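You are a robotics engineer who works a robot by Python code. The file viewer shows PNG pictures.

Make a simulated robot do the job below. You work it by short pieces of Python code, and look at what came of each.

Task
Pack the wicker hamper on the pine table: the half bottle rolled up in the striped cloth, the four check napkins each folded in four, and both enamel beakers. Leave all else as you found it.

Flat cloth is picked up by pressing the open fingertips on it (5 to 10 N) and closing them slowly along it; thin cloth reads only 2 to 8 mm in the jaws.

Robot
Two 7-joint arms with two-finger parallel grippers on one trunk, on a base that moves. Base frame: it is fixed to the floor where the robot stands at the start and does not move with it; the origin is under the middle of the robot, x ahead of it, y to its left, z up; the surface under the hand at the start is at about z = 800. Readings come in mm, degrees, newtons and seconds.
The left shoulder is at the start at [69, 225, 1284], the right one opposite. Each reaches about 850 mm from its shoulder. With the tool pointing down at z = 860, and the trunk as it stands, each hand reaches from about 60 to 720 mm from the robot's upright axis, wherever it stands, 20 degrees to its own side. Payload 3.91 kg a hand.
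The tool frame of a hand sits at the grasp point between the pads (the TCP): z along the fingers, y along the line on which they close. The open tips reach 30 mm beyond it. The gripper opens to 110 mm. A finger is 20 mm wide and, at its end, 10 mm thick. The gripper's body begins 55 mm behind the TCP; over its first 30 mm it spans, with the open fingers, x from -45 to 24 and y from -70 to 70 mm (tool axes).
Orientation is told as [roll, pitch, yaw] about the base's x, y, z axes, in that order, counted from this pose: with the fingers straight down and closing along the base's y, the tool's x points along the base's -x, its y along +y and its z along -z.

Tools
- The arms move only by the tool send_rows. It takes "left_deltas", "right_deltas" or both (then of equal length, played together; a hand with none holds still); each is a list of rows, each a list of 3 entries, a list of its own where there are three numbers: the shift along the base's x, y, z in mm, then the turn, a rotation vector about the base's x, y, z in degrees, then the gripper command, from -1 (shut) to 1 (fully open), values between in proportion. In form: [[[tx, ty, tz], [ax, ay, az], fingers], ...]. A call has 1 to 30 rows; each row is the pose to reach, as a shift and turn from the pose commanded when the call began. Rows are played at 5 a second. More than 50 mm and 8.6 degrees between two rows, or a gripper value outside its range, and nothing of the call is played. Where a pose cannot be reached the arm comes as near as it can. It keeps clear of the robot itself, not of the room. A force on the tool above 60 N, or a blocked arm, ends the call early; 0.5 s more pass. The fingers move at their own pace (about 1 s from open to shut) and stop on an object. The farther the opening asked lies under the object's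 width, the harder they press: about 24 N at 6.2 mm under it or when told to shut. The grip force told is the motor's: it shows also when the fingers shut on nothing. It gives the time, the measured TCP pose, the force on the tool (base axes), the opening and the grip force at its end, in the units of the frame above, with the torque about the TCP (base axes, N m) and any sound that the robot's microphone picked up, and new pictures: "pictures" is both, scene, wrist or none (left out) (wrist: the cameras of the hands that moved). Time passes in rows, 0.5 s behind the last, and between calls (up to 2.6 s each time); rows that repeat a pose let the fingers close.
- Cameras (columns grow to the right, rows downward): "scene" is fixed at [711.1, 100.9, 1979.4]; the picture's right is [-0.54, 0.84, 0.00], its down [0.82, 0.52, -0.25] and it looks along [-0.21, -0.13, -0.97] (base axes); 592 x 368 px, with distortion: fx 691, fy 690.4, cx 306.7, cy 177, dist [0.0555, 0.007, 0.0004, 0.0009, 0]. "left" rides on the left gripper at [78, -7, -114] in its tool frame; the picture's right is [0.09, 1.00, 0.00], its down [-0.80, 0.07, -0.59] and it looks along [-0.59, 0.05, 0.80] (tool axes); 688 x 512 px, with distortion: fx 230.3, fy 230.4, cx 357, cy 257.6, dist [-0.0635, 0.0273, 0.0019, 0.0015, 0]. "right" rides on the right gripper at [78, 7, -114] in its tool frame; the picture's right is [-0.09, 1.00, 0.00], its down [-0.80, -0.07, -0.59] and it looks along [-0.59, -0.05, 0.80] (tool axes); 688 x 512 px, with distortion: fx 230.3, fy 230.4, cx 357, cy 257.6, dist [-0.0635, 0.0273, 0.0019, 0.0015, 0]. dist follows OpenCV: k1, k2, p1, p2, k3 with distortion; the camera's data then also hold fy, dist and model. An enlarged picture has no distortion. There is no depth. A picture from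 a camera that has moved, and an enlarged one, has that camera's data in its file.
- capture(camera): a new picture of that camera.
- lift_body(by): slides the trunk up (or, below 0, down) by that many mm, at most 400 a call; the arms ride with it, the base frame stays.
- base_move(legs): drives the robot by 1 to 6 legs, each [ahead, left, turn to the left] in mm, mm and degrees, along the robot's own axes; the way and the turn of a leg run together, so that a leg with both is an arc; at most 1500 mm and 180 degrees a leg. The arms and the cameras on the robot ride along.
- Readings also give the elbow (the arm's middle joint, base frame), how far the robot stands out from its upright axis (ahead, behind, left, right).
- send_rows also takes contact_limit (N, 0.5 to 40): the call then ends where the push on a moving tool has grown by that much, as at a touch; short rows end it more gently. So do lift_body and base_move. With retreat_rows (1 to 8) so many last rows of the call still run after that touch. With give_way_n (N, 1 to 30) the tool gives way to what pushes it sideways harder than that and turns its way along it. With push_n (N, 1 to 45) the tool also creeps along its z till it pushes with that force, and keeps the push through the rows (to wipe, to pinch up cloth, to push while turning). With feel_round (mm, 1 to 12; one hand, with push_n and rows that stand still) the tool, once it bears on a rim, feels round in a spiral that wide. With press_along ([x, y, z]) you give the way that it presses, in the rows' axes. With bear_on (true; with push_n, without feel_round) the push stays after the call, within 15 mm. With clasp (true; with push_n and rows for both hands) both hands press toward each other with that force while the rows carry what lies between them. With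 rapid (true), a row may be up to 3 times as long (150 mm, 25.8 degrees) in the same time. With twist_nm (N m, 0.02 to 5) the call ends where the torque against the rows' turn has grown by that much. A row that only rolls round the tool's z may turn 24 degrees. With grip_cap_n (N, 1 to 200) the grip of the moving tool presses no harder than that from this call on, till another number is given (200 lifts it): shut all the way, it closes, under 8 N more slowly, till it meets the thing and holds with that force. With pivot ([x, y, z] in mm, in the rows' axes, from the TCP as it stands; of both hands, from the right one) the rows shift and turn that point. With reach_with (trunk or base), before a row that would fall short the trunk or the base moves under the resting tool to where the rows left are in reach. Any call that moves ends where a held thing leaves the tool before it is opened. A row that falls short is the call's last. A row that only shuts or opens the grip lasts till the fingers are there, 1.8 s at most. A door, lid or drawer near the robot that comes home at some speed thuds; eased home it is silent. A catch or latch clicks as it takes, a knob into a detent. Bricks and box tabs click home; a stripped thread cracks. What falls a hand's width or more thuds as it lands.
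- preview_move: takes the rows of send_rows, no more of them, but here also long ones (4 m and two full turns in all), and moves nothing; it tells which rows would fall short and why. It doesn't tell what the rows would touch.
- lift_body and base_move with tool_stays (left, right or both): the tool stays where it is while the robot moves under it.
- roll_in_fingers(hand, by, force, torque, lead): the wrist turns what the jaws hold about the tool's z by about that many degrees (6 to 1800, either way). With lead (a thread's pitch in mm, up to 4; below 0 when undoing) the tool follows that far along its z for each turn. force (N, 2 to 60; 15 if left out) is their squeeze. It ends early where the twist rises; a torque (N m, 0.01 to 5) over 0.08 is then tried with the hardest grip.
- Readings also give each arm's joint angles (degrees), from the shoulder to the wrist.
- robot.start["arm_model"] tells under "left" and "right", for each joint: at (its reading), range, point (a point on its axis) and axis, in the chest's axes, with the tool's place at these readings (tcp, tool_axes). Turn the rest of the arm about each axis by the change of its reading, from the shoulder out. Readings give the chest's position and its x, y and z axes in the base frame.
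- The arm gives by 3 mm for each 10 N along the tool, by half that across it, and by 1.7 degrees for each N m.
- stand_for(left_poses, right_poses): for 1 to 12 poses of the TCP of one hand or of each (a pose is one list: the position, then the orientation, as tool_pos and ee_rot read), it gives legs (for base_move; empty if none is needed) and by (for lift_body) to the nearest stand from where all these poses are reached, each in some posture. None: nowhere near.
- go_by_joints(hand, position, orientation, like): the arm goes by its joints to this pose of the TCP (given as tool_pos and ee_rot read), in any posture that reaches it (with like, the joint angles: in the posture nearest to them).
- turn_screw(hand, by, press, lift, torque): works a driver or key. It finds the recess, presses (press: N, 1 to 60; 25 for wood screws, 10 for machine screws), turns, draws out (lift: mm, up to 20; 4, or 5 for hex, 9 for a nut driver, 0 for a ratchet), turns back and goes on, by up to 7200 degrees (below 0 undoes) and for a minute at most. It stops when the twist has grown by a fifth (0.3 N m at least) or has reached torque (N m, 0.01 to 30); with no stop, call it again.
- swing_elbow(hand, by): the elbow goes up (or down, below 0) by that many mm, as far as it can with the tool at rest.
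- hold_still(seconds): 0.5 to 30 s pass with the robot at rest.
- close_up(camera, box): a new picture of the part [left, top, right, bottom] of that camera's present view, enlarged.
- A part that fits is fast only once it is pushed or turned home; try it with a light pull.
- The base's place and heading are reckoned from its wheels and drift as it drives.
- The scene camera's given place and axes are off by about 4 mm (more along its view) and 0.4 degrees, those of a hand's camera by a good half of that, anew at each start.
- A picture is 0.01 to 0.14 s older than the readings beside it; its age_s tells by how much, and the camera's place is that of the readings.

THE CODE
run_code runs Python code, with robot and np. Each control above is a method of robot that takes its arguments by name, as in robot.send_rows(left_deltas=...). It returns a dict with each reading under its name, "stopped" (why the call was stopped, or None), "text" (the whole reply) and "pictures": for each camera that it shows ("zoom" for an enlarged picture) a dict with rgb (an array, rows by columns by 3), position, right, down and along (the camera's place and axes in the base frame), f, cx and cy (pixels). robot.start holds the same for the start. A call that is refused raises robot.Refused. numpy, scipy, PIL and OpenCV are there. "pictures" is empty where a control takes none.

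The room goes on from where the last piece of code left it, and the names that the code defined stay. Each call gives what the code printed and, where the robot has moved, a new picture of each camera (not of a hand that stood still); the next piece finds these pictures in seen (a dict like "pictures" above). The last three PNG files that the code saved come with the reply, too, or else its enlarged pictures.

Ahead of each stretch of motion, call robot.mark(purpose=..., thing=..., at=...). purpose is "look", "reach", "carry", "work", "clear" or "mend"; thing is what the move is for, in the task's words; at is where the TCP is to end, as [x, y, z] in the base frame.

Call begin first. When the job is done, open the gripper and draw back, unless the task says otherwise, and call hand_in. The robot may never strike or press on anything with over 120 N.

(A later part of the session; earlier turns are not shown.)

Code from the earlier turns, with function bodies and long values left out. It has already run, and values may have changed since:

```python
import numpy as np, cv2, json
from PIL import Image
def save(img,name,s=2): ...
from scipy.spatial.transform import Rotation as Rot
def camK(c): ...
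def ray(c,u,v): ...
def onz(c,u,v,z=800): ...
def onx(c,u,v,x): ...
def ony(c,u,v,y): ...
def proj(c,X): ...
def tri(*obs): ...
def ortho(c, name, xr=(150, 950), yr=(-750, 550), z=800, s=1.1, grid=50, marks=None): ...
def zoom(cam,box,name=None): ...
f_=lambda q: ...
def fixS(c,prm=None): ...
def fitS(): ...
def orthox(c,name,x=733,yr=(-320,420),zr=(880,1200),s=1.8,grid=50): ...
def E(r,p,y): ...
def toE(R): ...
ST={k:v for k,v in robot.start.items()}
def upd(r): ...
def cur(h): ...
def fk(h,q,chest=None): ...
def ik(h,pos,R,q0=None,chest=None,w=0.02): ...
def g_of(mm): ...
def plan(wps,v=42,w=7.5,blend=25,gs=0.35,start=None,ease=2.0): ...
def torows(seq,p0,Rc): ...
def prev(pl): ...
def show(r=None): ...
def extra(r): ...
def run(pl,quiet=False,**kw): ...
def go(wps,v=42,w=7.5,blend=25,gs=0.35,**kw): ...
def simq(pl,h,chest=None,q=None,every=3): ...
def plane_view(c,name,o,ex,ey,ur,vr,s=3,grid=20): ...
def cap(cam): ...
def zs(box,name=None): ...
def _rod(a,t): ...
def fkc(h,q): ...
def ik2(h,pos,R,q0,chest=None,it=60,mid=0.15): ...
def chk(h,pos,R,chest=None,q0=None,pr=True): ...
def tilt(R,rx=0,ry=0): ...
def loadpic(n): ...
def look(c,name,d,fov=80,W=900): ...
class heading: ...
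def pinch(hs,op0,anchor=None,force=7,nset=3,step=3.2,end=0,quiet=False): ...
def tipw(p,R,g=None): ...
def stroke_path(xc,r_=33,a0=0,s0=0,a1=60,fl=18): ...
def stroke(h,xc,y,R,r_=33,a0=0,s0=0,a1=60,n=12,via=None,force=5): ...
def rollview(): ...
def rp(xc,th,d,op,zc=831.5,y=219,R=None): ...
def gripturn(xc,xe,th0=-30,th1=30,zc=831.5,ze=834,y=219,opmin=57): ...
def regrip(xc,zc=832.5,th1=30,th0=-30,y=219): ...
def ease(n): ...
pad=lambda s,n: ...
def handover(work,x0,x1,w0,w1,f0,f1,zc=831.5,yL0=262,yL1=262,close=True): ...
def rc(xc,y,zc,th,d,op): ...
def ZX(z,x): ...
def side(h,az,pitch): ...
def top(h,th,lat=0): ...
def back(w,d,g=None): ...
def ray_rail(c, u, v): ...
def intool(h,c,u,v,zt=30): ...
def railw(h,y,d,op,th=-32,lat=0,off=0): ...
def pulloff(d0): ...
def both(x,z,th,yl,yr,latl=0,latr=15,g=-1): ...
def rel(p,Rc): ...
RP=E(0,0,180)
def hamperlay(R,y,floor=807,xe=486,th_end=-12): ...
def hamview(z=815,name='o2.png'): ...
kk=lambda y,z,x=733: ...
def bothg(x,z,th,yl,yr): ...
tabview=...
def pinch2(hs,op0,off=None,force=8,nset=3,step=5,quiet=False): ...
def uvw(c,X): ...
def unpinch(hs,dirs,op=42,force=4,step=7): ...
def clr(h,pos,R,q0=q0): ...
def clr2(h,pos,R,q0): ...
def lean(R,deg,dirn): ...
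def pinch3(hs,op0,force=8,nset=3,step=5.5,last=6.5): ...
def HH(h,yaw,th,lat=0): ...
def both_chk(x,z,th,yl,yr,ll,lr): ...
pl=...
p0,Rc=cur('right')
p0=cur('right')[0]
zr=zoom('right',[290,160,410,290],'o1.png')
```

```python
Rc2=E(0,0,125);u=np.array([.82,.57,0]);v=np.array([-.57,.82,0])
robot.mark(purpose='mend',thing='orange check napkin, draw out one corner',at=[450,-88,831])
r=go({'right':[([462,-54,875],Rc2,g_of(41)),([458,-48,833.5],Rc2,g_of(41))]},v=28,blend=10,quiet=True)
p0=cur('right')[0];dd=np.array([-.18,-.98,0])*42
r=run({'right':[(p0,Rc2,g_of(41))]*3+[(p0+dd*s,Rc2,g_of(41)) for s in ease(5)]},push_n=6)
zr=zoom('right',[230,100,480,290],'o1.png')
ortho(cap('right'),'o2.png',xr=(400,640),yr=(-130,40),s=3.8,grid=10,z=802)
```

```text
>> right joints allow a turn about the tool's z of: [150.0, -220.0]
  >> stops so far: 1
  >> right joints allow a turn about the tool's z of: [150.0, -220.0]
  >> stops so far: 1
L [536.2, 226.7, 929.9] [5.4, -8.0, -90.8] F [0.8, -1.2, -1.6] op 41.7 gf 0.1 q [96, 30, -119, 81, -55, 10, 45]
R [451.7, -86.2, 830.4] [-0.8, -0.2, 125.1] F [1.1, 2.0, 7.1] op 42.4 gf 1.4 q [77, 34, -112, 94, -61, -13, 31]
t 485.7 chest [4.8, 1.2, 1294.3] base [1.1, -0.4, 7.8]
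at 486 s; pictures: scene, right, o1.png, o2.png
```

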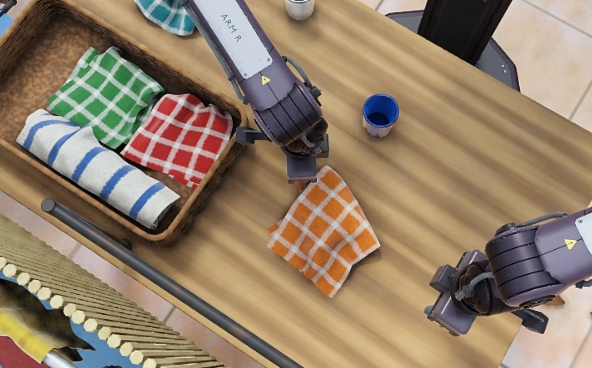

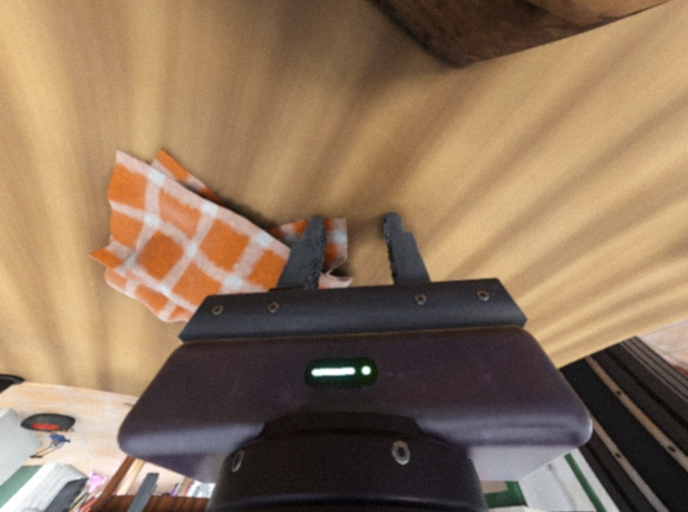

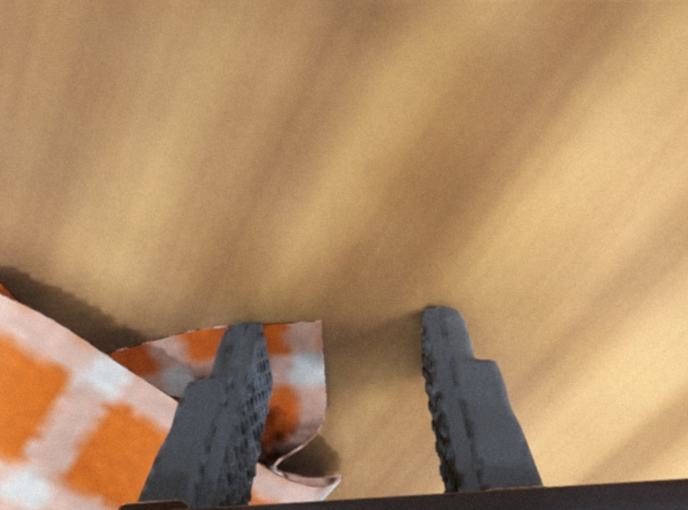

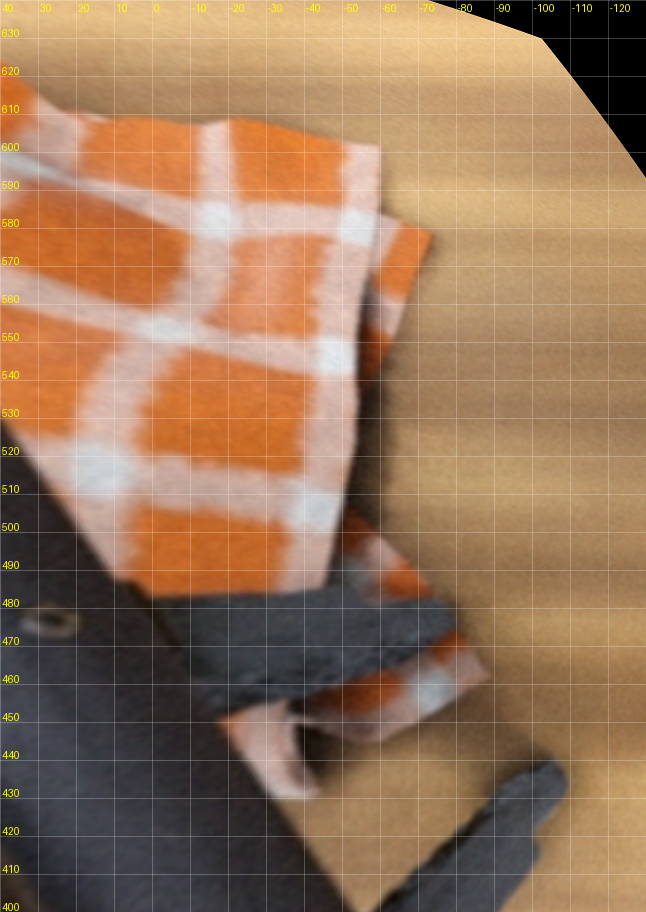

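```python
p0=cur('right')[0]
r=go({'right':[([452,-86,835],Rc2,g_of(41)),([478.5,-63.5,834.5],E(0,0,127),g_of(38))]},v=10,blend=2)
zr=zoom('right',[230,100,480,290],'o1.png')
ortho(cap('right'),'o2.png',xr=(420,580),yr=(-120,10),s=5,grid=10,z=802)
```

```text
>> right joints allow a turn about the tool's z of: [150.0, -220.0]
  >> stops so far: 1
L [536.5, 226.4, 929.9] [5.4, -8.0, -90.8] F [0.4, -0.7, -1.3] op 41.7 gf 0.1 q [96, 30, -119, 81, -55, 10, 45]
R [477.7, -66.0, 831.4] [0.9, 0.2, 126.5] F [-0.2, -0.2, 0.0] op 39.2 gf 0.1 q [78, 28, -111, 85, -64, -9, 29]
t 487.4 chest [5.8, 0.9, 1294.2] base [1.1, -0.4, 7.8]
at 487 s; pictures: scene, right, o1.png, o2.png
```

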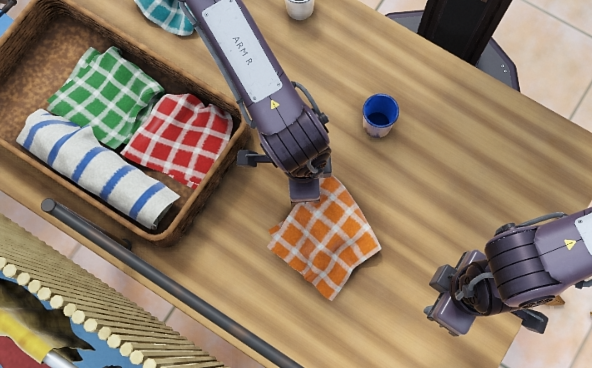

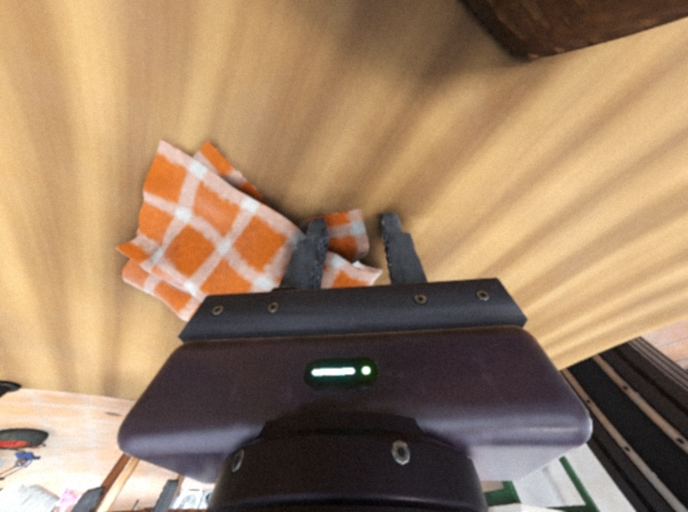

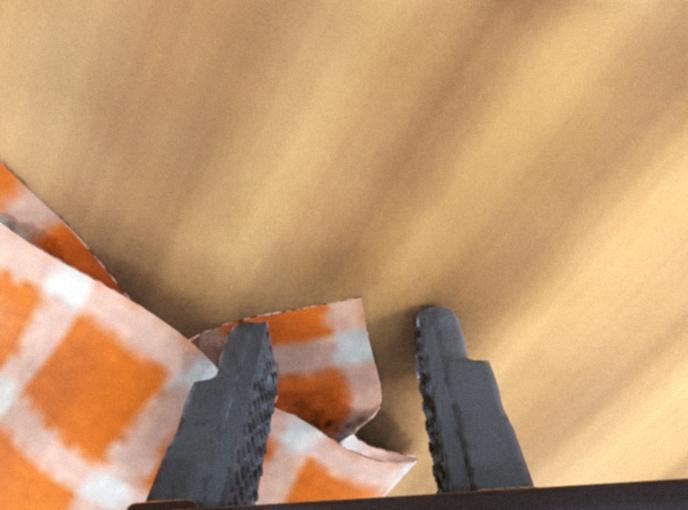

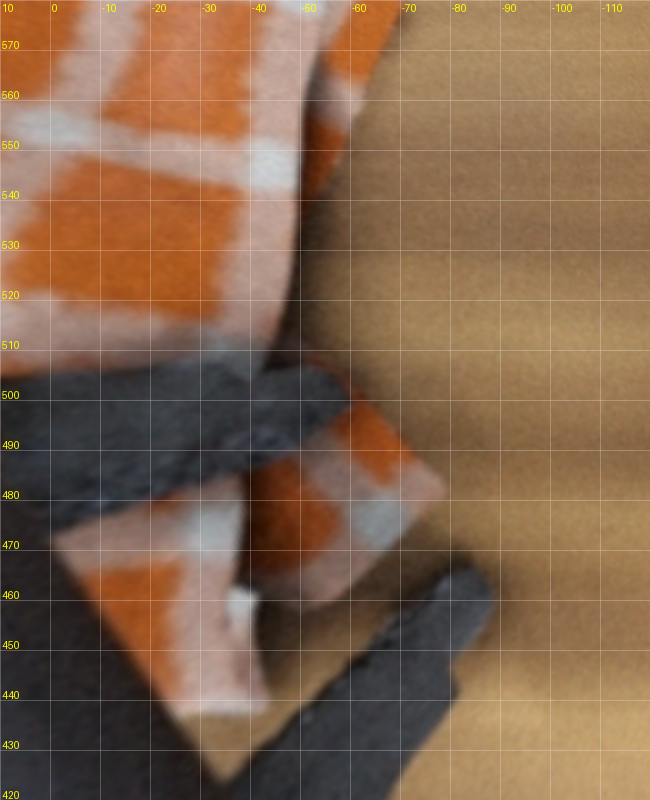

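```python
r=pinch3(['right'],38,step=5.3,nset=2)
zoom('right',[270,150,440,290],'o1.png')
```

```text
>> left_mean force: [-0.69, 0.13, 0.51]
  >> right_mean force: [1.0, -0.28, 7.73]
  >> right joints allow a turn about the tool's z of: [160.0, -220.0]
  >> stops so far: 1
L [536.3, 226.6, 929.8] [5.4, -8.0, -90.8] F [-1.7, 0.4, 1.0] op 41.7 gf 0.0 q [96, 30, -119, 81, -55, 10, 45]
R [478.2, -64.8, 831.0] [0.3, 0.3, 126.5] F [1.9, 0.1, 7.5] op 1.6 gf 24.3 q [78, 28, -110, 86, -63, -9, 29]
t 491.8 chest [5.3, 1.3, 1294.2] base [1.1, -0.4, 7.8]
at 492 s; pictures: scene, right, o1.png
```

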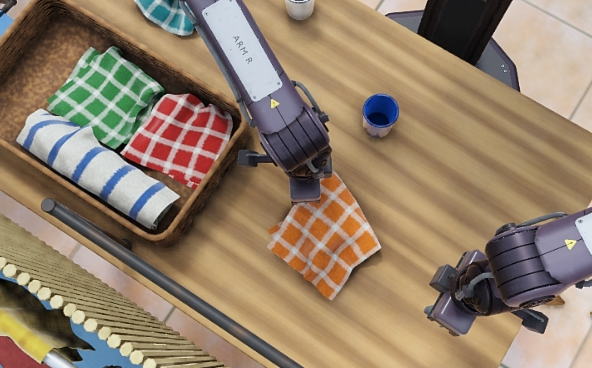

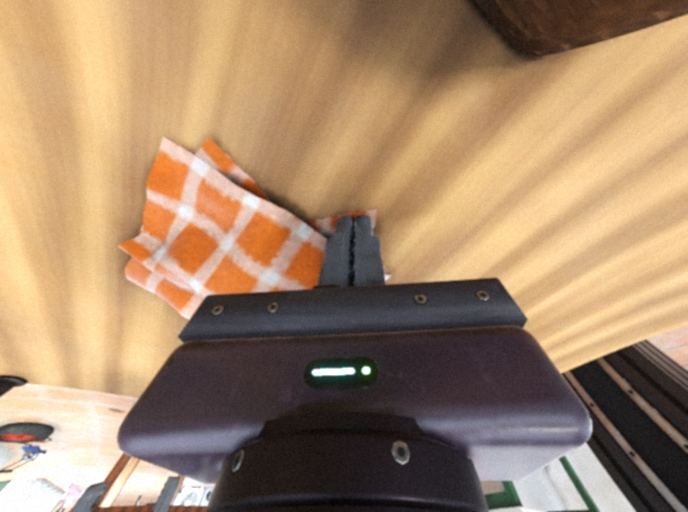

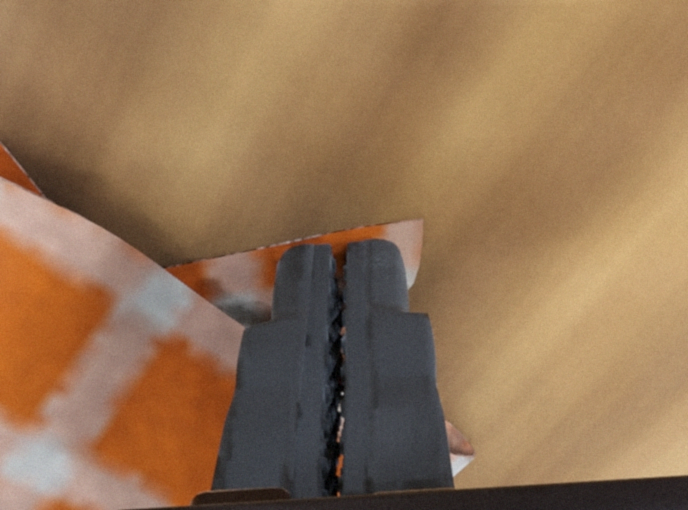

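```python
p0,Rc=cur('right');u=np.array([np.cos(np.radians(36.5)),np.sin(np.radians(36.5)),0]);Z=np.array([0,0,1.])
A0=p0-u*(0.8+6)-30*Z
def apose(op,al):
    Rr=Rot.from_rotvec(np.cross(u,Z)*np.radians(al));e=Rr.apply(u);zt=Rr.apply(-Z)
    return (A0+(op/2+6)*e-30*zt,Rr*Rc,g_of(op) if op>2 else -1)
seq=[apose(1.6,5),apose(1.6,8)]+[apose(o,a_) for o,a_ in ((9,8),(16,8),(23,7.5),(30,7),(37,6.5),(44,6),(44,3),(44,0),(44,0))]
r=run({'right':seq})
zr=zoom('right',[230,100,480,290],'o1.png')
```

```text
>> right joints allow a turn about the tool's z of: [160.0, -220.0]
  >> stops so far: 1
L [535.7, 226.5, 930.2] [5.4, -8.0, -90.8] F [-2.0, -0.6, -0.9] op 41.7 gf 0.0 q [96, 30, -119, 81, -55, 10, 45]
R [494.7, -53.0, 832.3] [0.3, 0.2, 127.0] F [-1.9, -2.2, 11.8] op 43.2 gf 0.0 q [77, 25, -110, 80, -64, -8, 27]
t 494.2 chest [3.8, 0.9, 1294.3] base [1.0, -0.5, 7.7]
at 494 s; pictures: scene, right, o1.png
```

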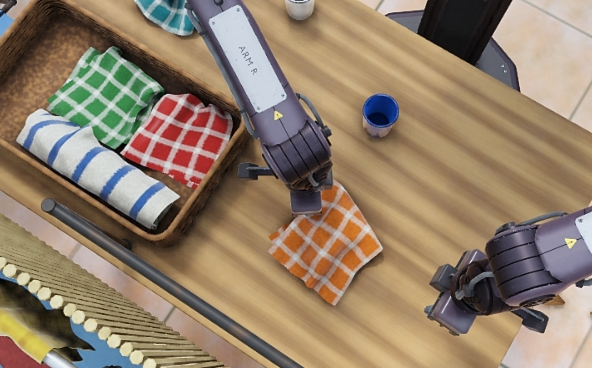

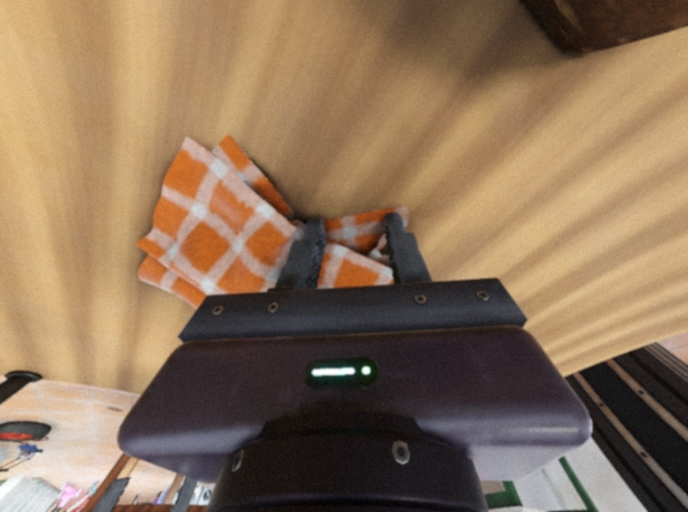

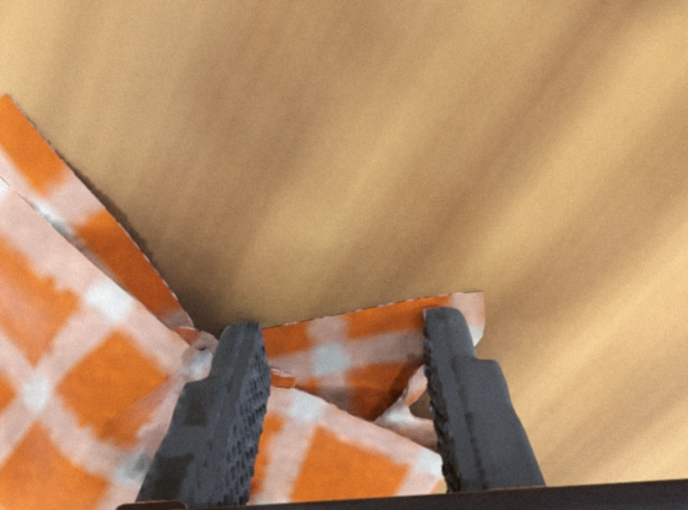

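```python
r=pinch3(['right'],43,step=5.3,nset=2)
zoom('right',[270,150,440,290],'o1.png')
```

```text
>> left_mean force: [-0.89, 0.68, 0.16]
  >> right_mean force: [1.17, 0.38, 8.0]
  >> right joints allow a turn about the tool's z of: [160.0, -220.0]
  >> stops so far: 1
L [536.4, 226.7, 929.8] [5.4, -8.0, -90.8] F [-0.6, 0.8, 0.4] op 41.7 gf 0.0 q [96, 30, -119, 81, -55, 10, 45]
R [495.5, -51.9, 832.3] [0.4, 0.0, 126.6] F [1.1, 0.2, 7.8] op 7.0 gf 3.8 q [77, 25, -109, 80, -64, -8, 27]
t 502.8 chest [5.2, 1.3, 1294.2] base [1.1, -0.4, 7.8]
at 503 s; pictures: scene, right, o1.png
```

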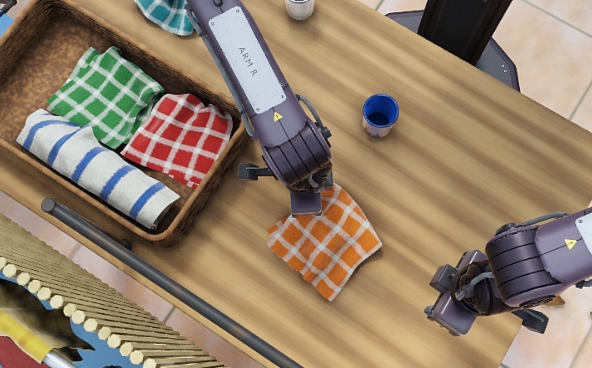

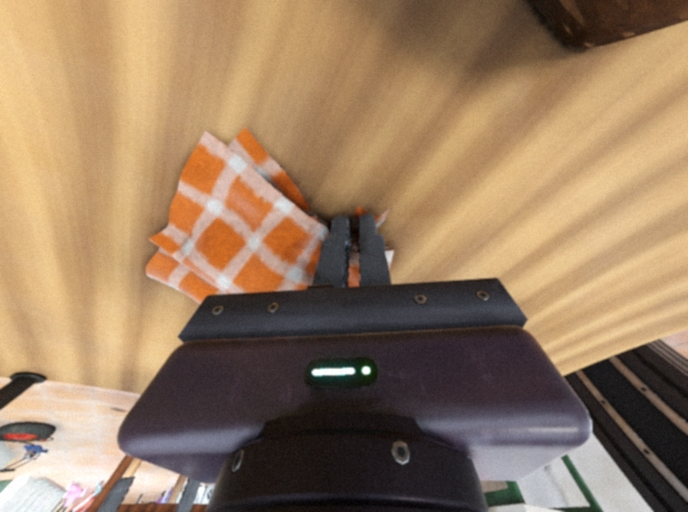

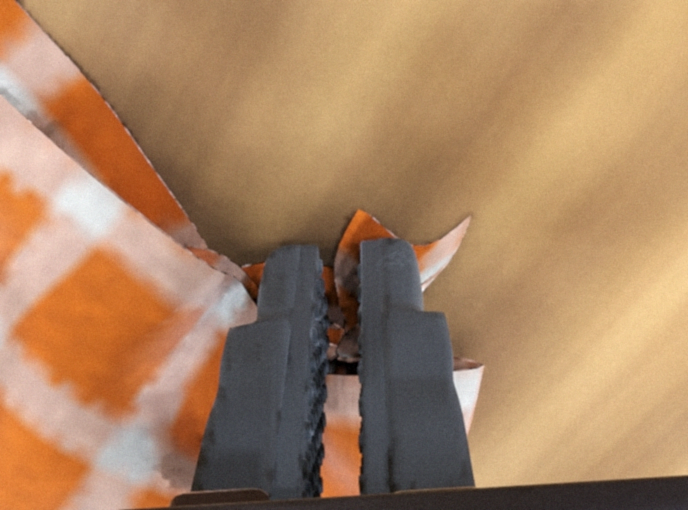

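```python
p0,Rc=cur('right')
r=run({'right':[(p0,Rc,g_of(8)),(p0,Rc,-1),(p0,Rc,-1)]})
r=go({'right':[([492,-58,940],Rc,-1)]},v=18)
zoom('right',[200,100,480,300],'o1.png');zs([240,140,420,320],'o2.png')
```

```text
>> left_mean force: [-1.43, 1.49, 0.39]
  >> right_mean force: [-0.09, -0.22, 1.16]
  >> right joints allow a turn about the tool's z of: [160.0, -220.0]
  >> stops so far: 1
L [536.5, 226.6, 929.8] [5.4, -8.0, -90.8] F [-1.6, 1.5, 0.4] op 41.7 gf 0.1 q [96, 30, -119, 81, -55, 10, 45]
R [495.5, -52.0, 832.7] [0.6, -0.1, 126.6] F [-0.1, 0.0, 1.9] op 2.2 gf 13.0 q [77, 25, -109, 80, -64, -7, 27]
t 513.7 chest [5.7, 1.2, 1294.2] base [1.1, -0.4, 7.8]
  >> right joints allow a turn about the tool's z of: [140.0, -220.0]
  >> stops so far: 1
L [536.6, 226.5, 929.8] [5.4, -8.0, -90.8] F [-0.2, -1.3, -0.1] op 41.7 gf 0.1 q [96, 30, -119, 82, -55, 10, 45]
R [490.5, -59.7, 935.6] [0.7, 0.3, 126.6] F [0.9, -0.2, -1.1] op 2.2 gf 12.8 q [90, 30, -107, 94, -74, -1, 35]
t 515.7 chest [5.9, 1.0, 1292.8] base [1.0, -0.4, 7.8]
at 516 s; pictures: scene, right, o1.png, o2.png
```

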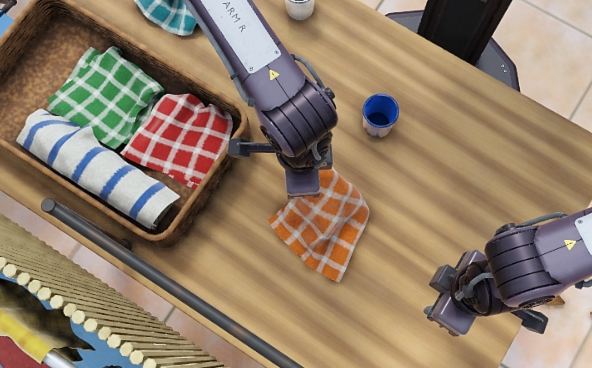

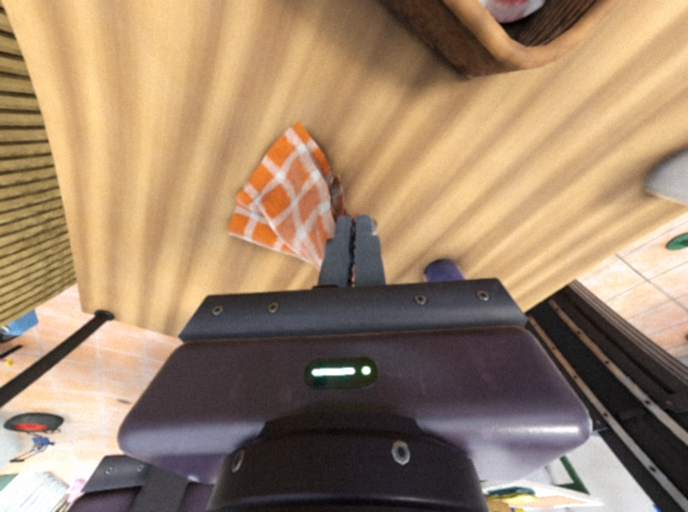

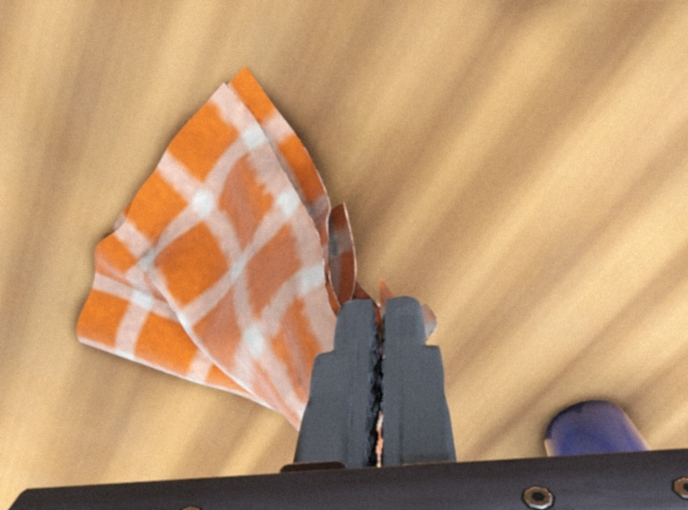

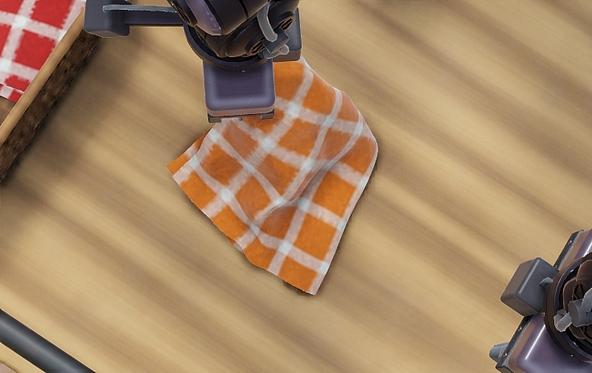

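```python
robot.mark(purpose='mend',thing='orange check napkin, hang it open by one corner',at=[520,-30,1200])
pl=plan({'right':[tipw([510,-40,1040],tilt(E(0,0,118),0,-12),-1),tipw([540,-20,1180],tilt(E(0,0,100),0,-30),-1)]},v=24)
r=prev(pl)
if 'every row' in r['text']:
    r=run(pl);print(ST['right_elbow'])
    zoom('right',[240,100,480,300],'o1.png');zs([220,120,400,300],'o2.png')
```

```text
every row is in reach
  >> right joints allow a turn about the tool's z of: [90.0, -260.0]
  >> stops so far: 1
L [536.5, 226.6, 929.7] [5.4, -8.0, -90.8] F [-0.4, -0.1, 0.1] op 41.7 gf 0.1 q [96, 30, -119, 81, -55, 10, 45]
R [524.9, -19.9, 1205.6] [-29.7, 5.3, 99.0] F [1.4, 2.2, -1.5] op 2.2 gf 12.7 q [137, 24, -116, 111, -71, 8, 81]
t 519.7 chest [5.5, 1.3, 1294.3] base [1.1, -0.4, 7.8]
[310.0, -291.0, 1495.0]
at 520 s; pictures: scene, right, o1.png, o2.png
```

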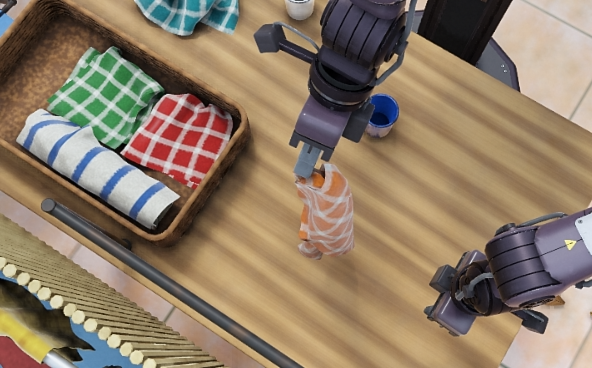

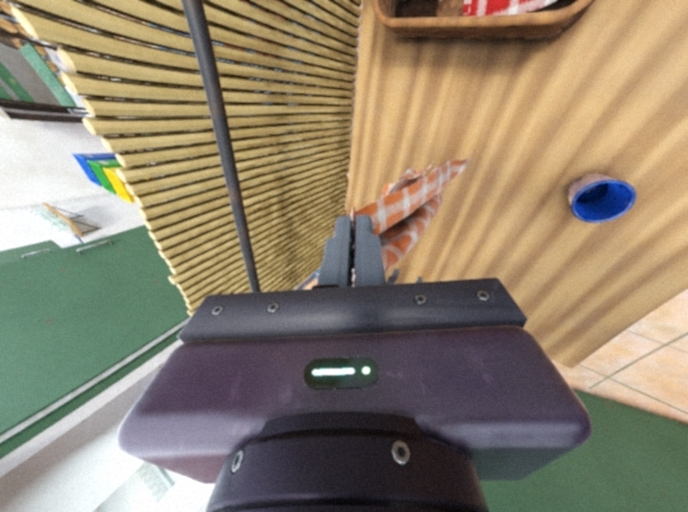

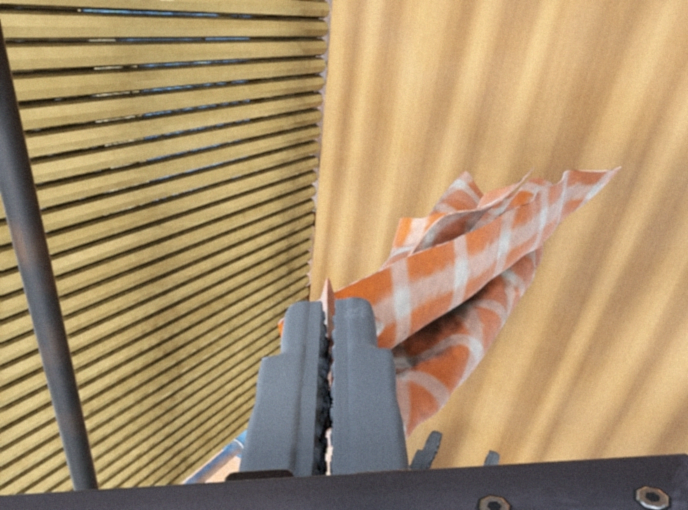

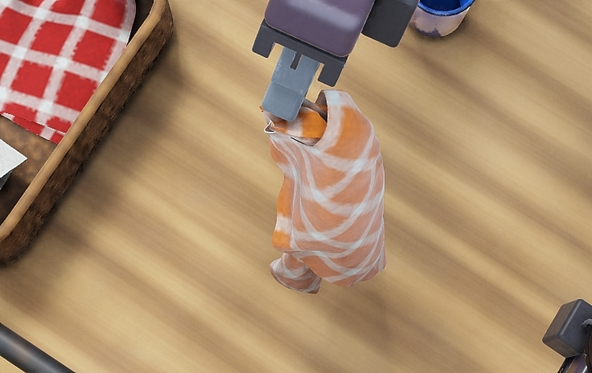

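```python
zs([280,145,370,215],'o1.png');zs([280,195,370,270],'o3.png');zoom('right',[320,150,480,280],'o2.png')
```

```text
at 521 s; pictures: o1.png, o3.png, o2.png
```

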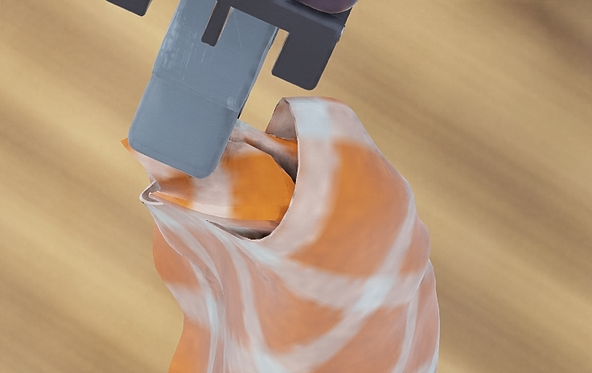

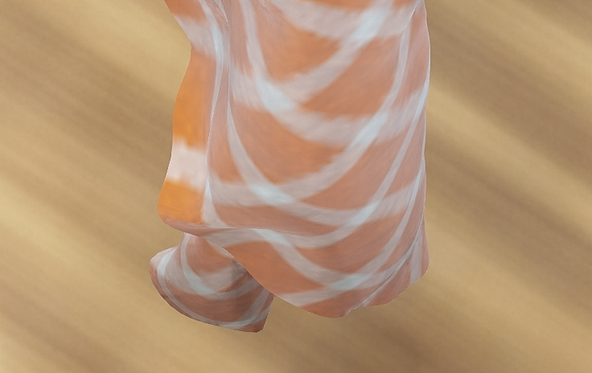

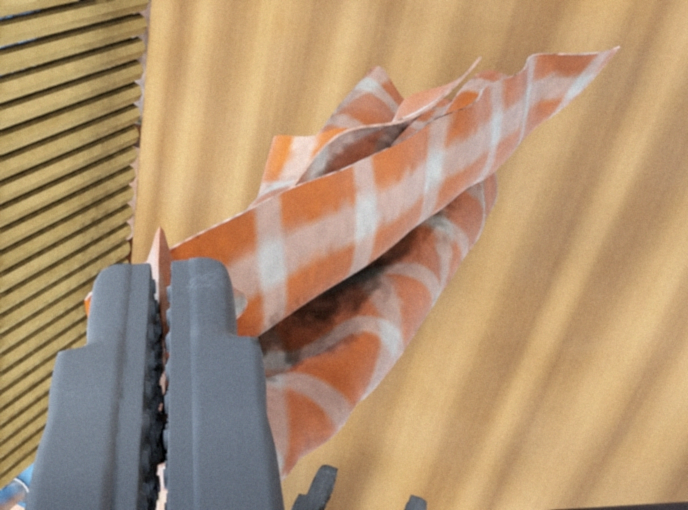

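```python
robot.mark(purpose='reach',thing='orange check napkin, second corner',at=[530,150,990])
pl=plan({'left':[([530,150,990],HH('left',-90,-12,78),g_of(50))]},v=30,w=8)
r=prev(pl);q=simq(pl,'left')
if 'every row' in r['text']:
    r=run(pl)
    zoom('left',[230,0,490,300],'o1.png')
```

```text
every row is in reach
0 [536. 223. 932.] [  95.   31. -118.   81.  -53.   12.   44.] 0.0 0.0 elbow [ 284.  410. 1307.]
3 [534. 200. 951.] [  90.   40. -113.   82.  -42.   25.   38.] 0.0 0.0 elbow [ 255.  445. 1286.]
6 [532. 177. 969.] [  81.   44. -107.   79.  -30.   41.   35.] 0.0 0.0 elbow [ 237.  458. 1254.]
9 [530. 153. 987.] [ 70.  43. -97.  72. -19.  57.  36.] 0.0 0.0 elbow [ 230.  452. 1209.]
10 [530. 150. 990.] [ 68.  42. -96.  71. -17.  60.  36.] 0.0 0.0 elbow [ 230.  449. 1202.]
  >> left joints allow a turn about the tool's z of: [260.0, -180.0]
  >> stops so far: 1
L [530.3, 150.0, 990.2] [45.3, -73.1, -134.4] F [0.5, -1.6, 0.3] op 48.7 gf 0.0 q [67, 43, -94, 71, -20, 60, 34]
R [524.8, -19.6, 1205.5] [-29.7, 5.3, 99.0] F [1.3, 1.4, -1.9] op 2.2 gf 12.8 q [137, 24, -116, 111, -71, 8, 81]
t 523.5 chest [5.3, 1.6, 1294.3] base [1.1, -0.4, 7.8]
at 523 s; pictures: scene, left, o1.png
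```

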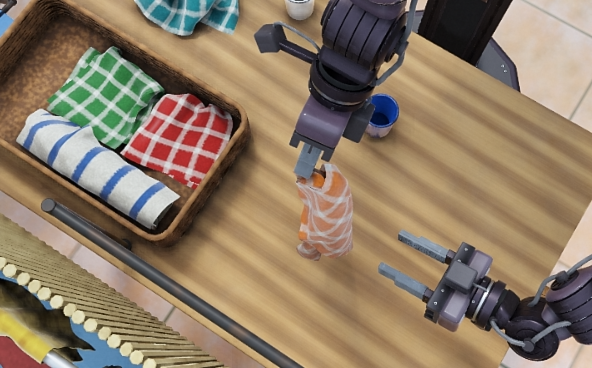

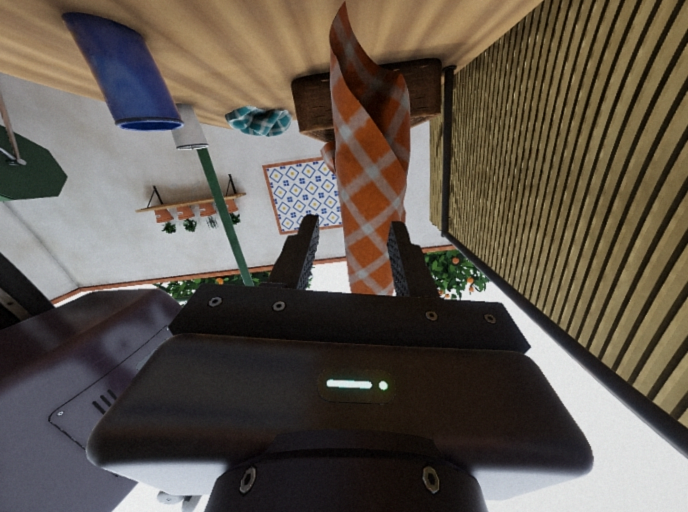

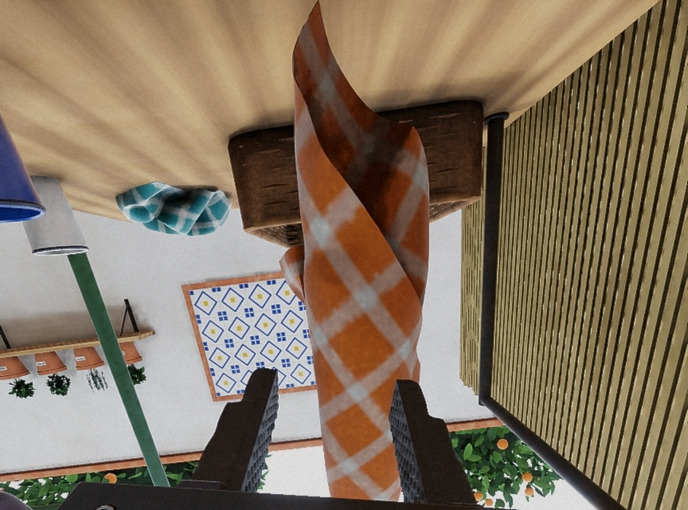

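```python
zl=zoom('left',[290,0,450,200]);im=zl['rgb'];Image.fromarray((255*(im/255.)**0.6).astype(np.uint8)).save('o1.png')
zs_=zs([285,205,365,272],'o2.png');zr=zoom('right',[370,145,480,235],'o3.png')
print(zl['position'],zr['position'])
```

```text
[534.7 277.8 938.3] [ 473.8  -97.8 1308.1]
at 523 s; pictures: o1.png, o2.png, o3.png
```

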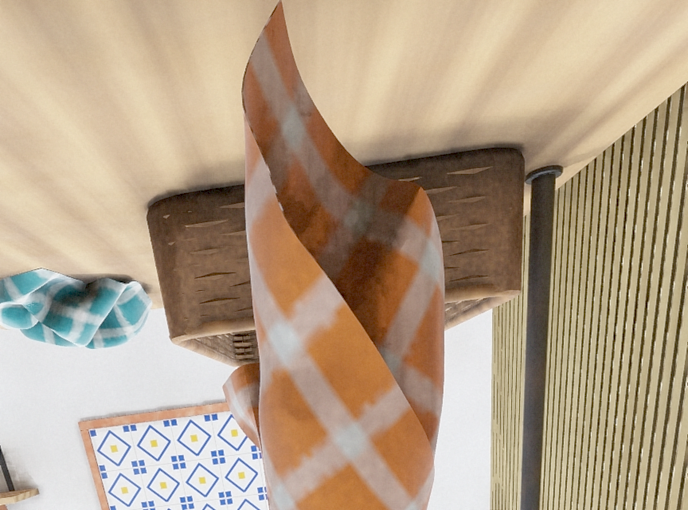

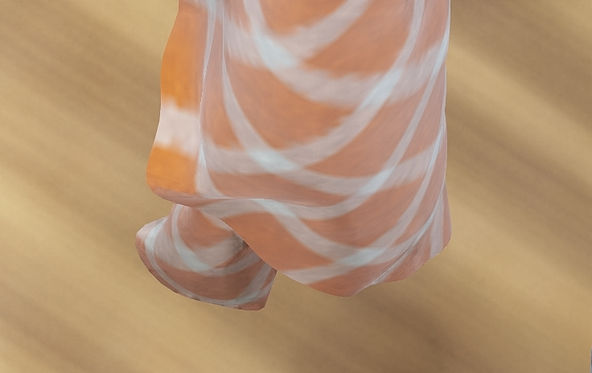

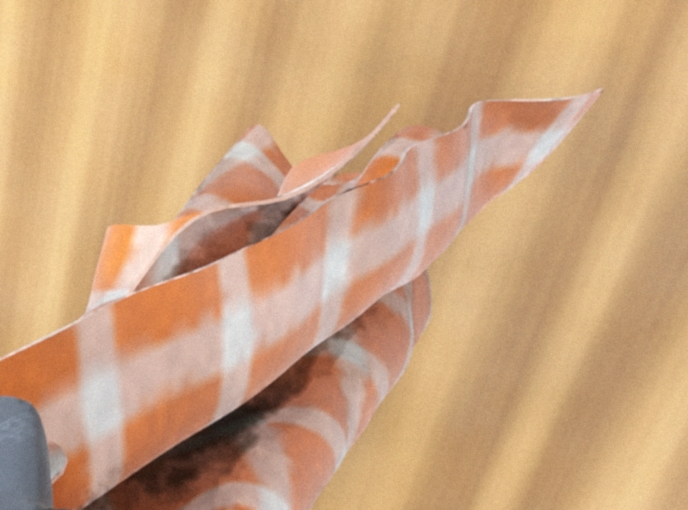

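```python
Lp={'tip':(280,1),'c_r':(421,187),'back':(228,372),'flap':(275,195)}
Sp={'lowA':(262,309),'lowB':(137,240),'midA':(150,188),'midB':(347,296),'midC':(450,243)}
Rp_={'far':(601,89),'spike':(398,104),'peak':(259,124),'sq':(106,226),'kink':(475,102)}
for a_,pa in Lp.items():
    for b_,pb in Sp.items():
        X,e=tri((zl,*pa),(zs_,*pb))
        if e[0]<5: print('L',a_,'S',b_,X.round(0),e[0])
    for b_,pb in Rp_.items():
        X,e=tri((zl,*pa),(zr,*pb))
        if e[0]<5: print('L',a_,'R',b_,X.round(0),e[0])
for a_,pa in Sp.items():
    for b_,pb in Rp_.items():
        X,e=tri((zs_,*pa),(zr,*pb))
        if e[0]<5: print('S',a_,'R',b_,X.round(0),e[0])
```

```text
L tip S midC [540.  67. 841.] 0.1
L tip R kink [543.  -3. 808.] 0.6
L c_r S lowA [588.  32. 876.] 3.6
L c_r S lowB [592.  -9. 867.] 0.2
L c_r S midB [578.  52. 882.] 2.3
L back R far [498. -34. 923.] 0.2
L flap R kink [534. -13. 861.] 2.1
S lowA R kink [566.  22. 664.] 2.7
S lowB R peak [594.  -4. 899.] 3.1
S lowB R sq [603.   7. 993.] 4.8
S midA R peak [585.  -8. 926.] 0.5
S midA R sq [ 594.    2. 1012.] 2.3
S midB R far [526.  35. 495.] 1.0
at 523 s; pictures: none, as the robot has not moved
```

```python
robot.mark(purpose='mend',thing='orange check napkin, turn the second corner to the left hand',at=[525,-20,1206])
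pl=plan({'right':[tipw([540,-20,1186],tilt(E(0,0,22),0,-28),-1)],'left':[([455,125,1010],tilt(E(0,0,0),0,0)*E(0,0,0)*Rot.identity() if False else Rot.from_euler('z',28,degrees=True)*HH('left',-90,0,62),g_of(50))]},v=24,w=6)
r=prev(pl)
if 'every row' in r['text']:
    r=run(pl)
    robot.capture(camera='scene')
    zl=zoom('left',[220,60,490,300]);im=zl['rgb'];Image.fromarray((255*(im/255.)**0.6).astype(np.uint8)).save('o1.png')
    zs_=zs([270,150,400,275],'o2.png');zr=zoom('right',[250,90,480,290],'o3.png')
```

```text
every row is in reach
  >> left joints allow a turn about the tool's z of: [240.0, -110.0]
  >> right joints allow a turn about the tool's z of: [10.0, -340.0]
  >> stops so far: 1
L [455.2, 125.4, 1010.0] [0.0, -62.1, -61.6] F [0.0, 1.1, 2.2] op 48.7 gf 0.1 q [61, 64, -88, 116, -17, 7, 61]
R [526.4, -19.9, 1212.2] [-11.3, -25.7, 24.1] F [1.4, 1.8, -2.5] op 2.1 gf 12.3 q [135, 24, -113, 108, -74, 10, 157]
t 527.1 chest [4.6, 1.6, 1294.3] base [1.1, -0.4, 7.8]
at 528 s; pictures: scene, right, left, o1.png, o2.png, o3.png
```

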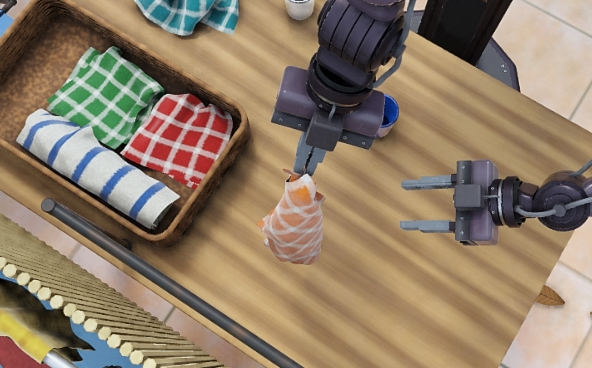

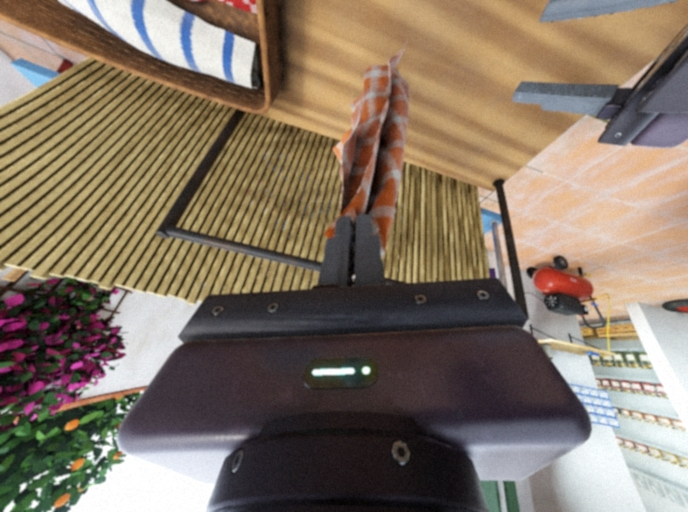

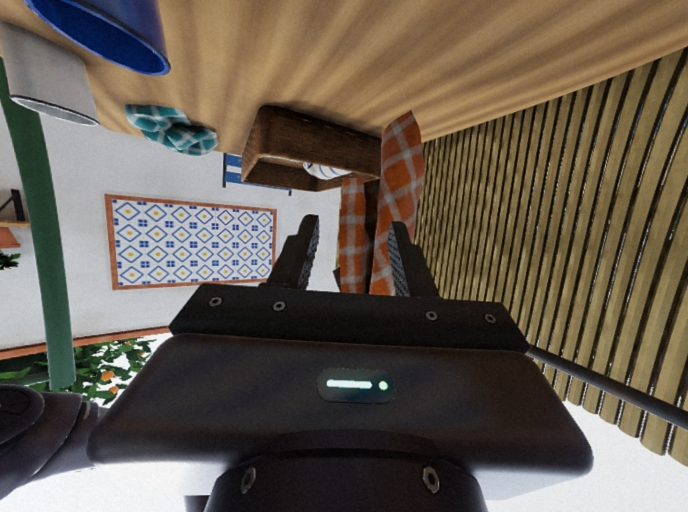

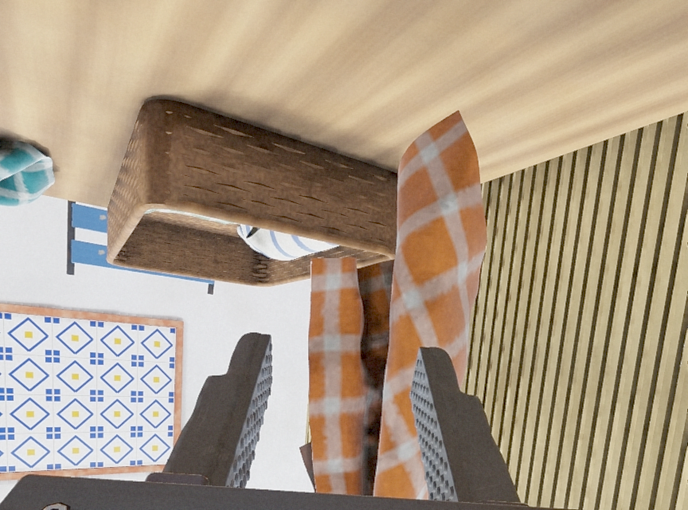

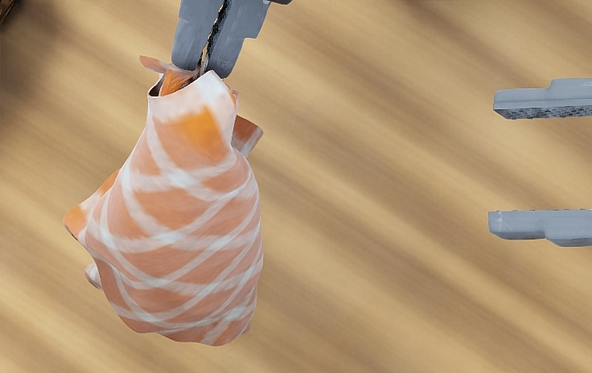

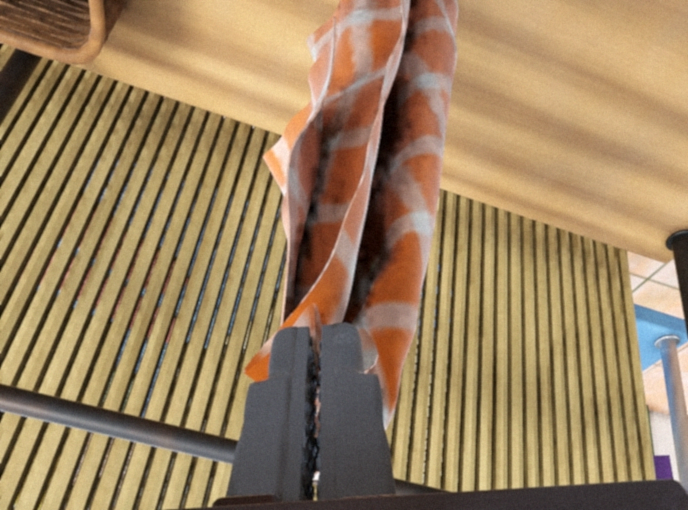

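```python
zl=zoom('left',[310,140,420,290]);im=zl['rgb'];Image.fromarray((255*(im/255.)**0.6).astype(np.uint8)).save('o1.png')
zs_=zs([295,165,345,205],'o2.png');zr=zoom('right',[330,35,440,150],'o3.png')
```

```text
at 528 s; pictures: o1.png, o2.png, o3.png
```

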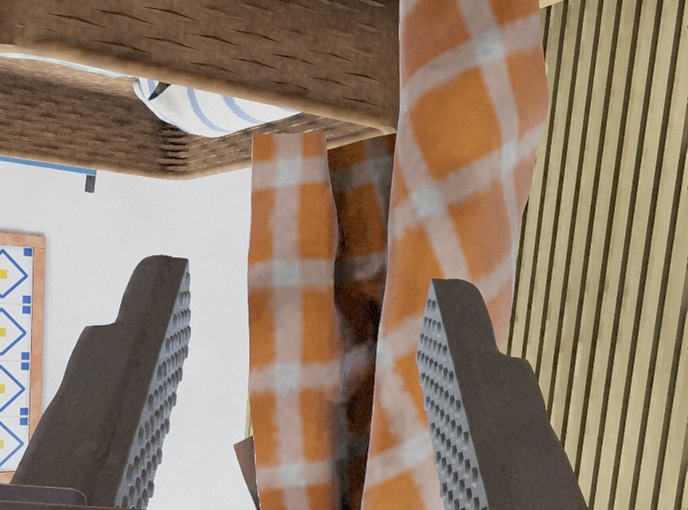

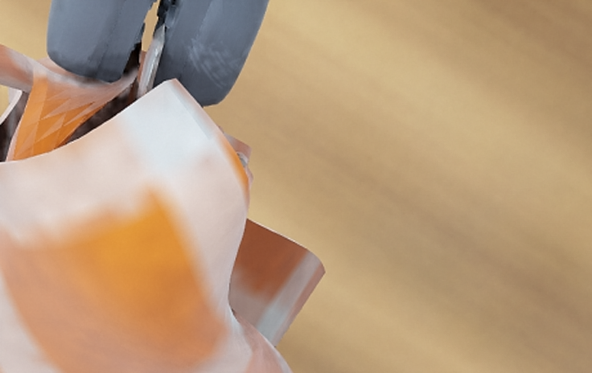

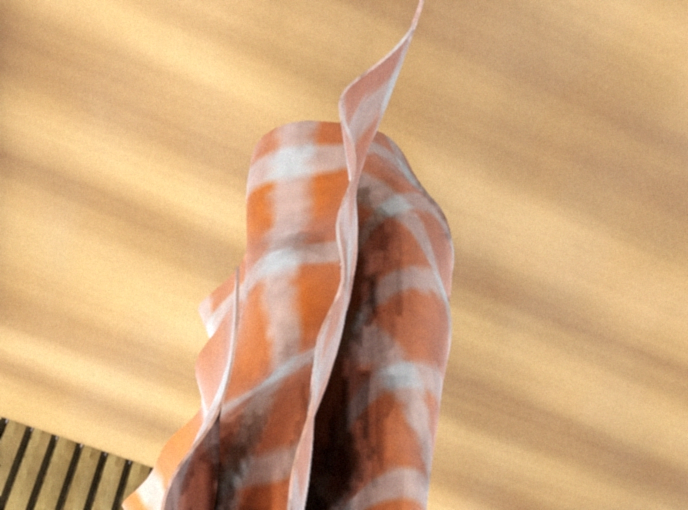

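```python
zr2=zoom('right',[360,20,440,100],'o3.png')
print(tri((zl,252,133),(zs_,325,272)))
print(tri((zl,252,133),(zr,424,-8)))
for pa in [(252,172),(250,272),(250,378),(258,475)]:
    best=min([(tri((zl,*pa),(zr,x_,y_))[1][0],tri((zl,*pa),(zr,x_,y_))[0].round(0).tolist(),(x_,y_)) for x_,y_ in [(412,30),(390,55),(365,75),(342,95),(343,130),(349,180),(338,220),(340,260),(328,310),(316,350),(310,410),(296,450)]]);print(pa,best)
for pa in [(287,173),(326,131),(287,272),(333,270)]:
    p_,r_=ray(zl,*pa);print(pa,[(p_+r_*t).round(0).tolist() for t in (240,260,280)])
print(zl['position'],zr['position'])
```

```text
(array([506.74853771, -13.85927752, 943.42653069]), [2.3, 2.3])
(array([505.53865571, -11.94204765, 944.97477377]), [2.0, 2.0])
(252, 172) (2.8, [508.0, -13.0, 958.0], (412, 30))
(250, 272) (0.4, [511.0, -22.0, 992.0], (365, 75))
(250, 378) (0.3, [513.0, -22.0, 1033.0], (349, 180))
(258, 475) (0.4, [519.0, -21.0, 1071.0], (328, 310))
(287, 173) [[494.0, 33.0, 963.0], [504.0, 16.0, 960.0], [513.0, -2.0, 958.0]]
(326, 131) [[503.0, 40.0, 950.0], [513.0, 23.0, 947.0], [523.0, 6.0, 943.0]]
(287, 272) [[497.0, 32.0, 992.0], [507.0, 15.0, 992.0], [516.0, -3.0, 992.0]]
(333, 270) [[509.0, 40.0, 990.0], [520.0, 23.0, 990.0], [530.0, 6.0, 990.0]]
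[382.7 243.3 995.5] [ 406.5  -42.2 1278.5]
at 528 s; pictures: o3.png
```

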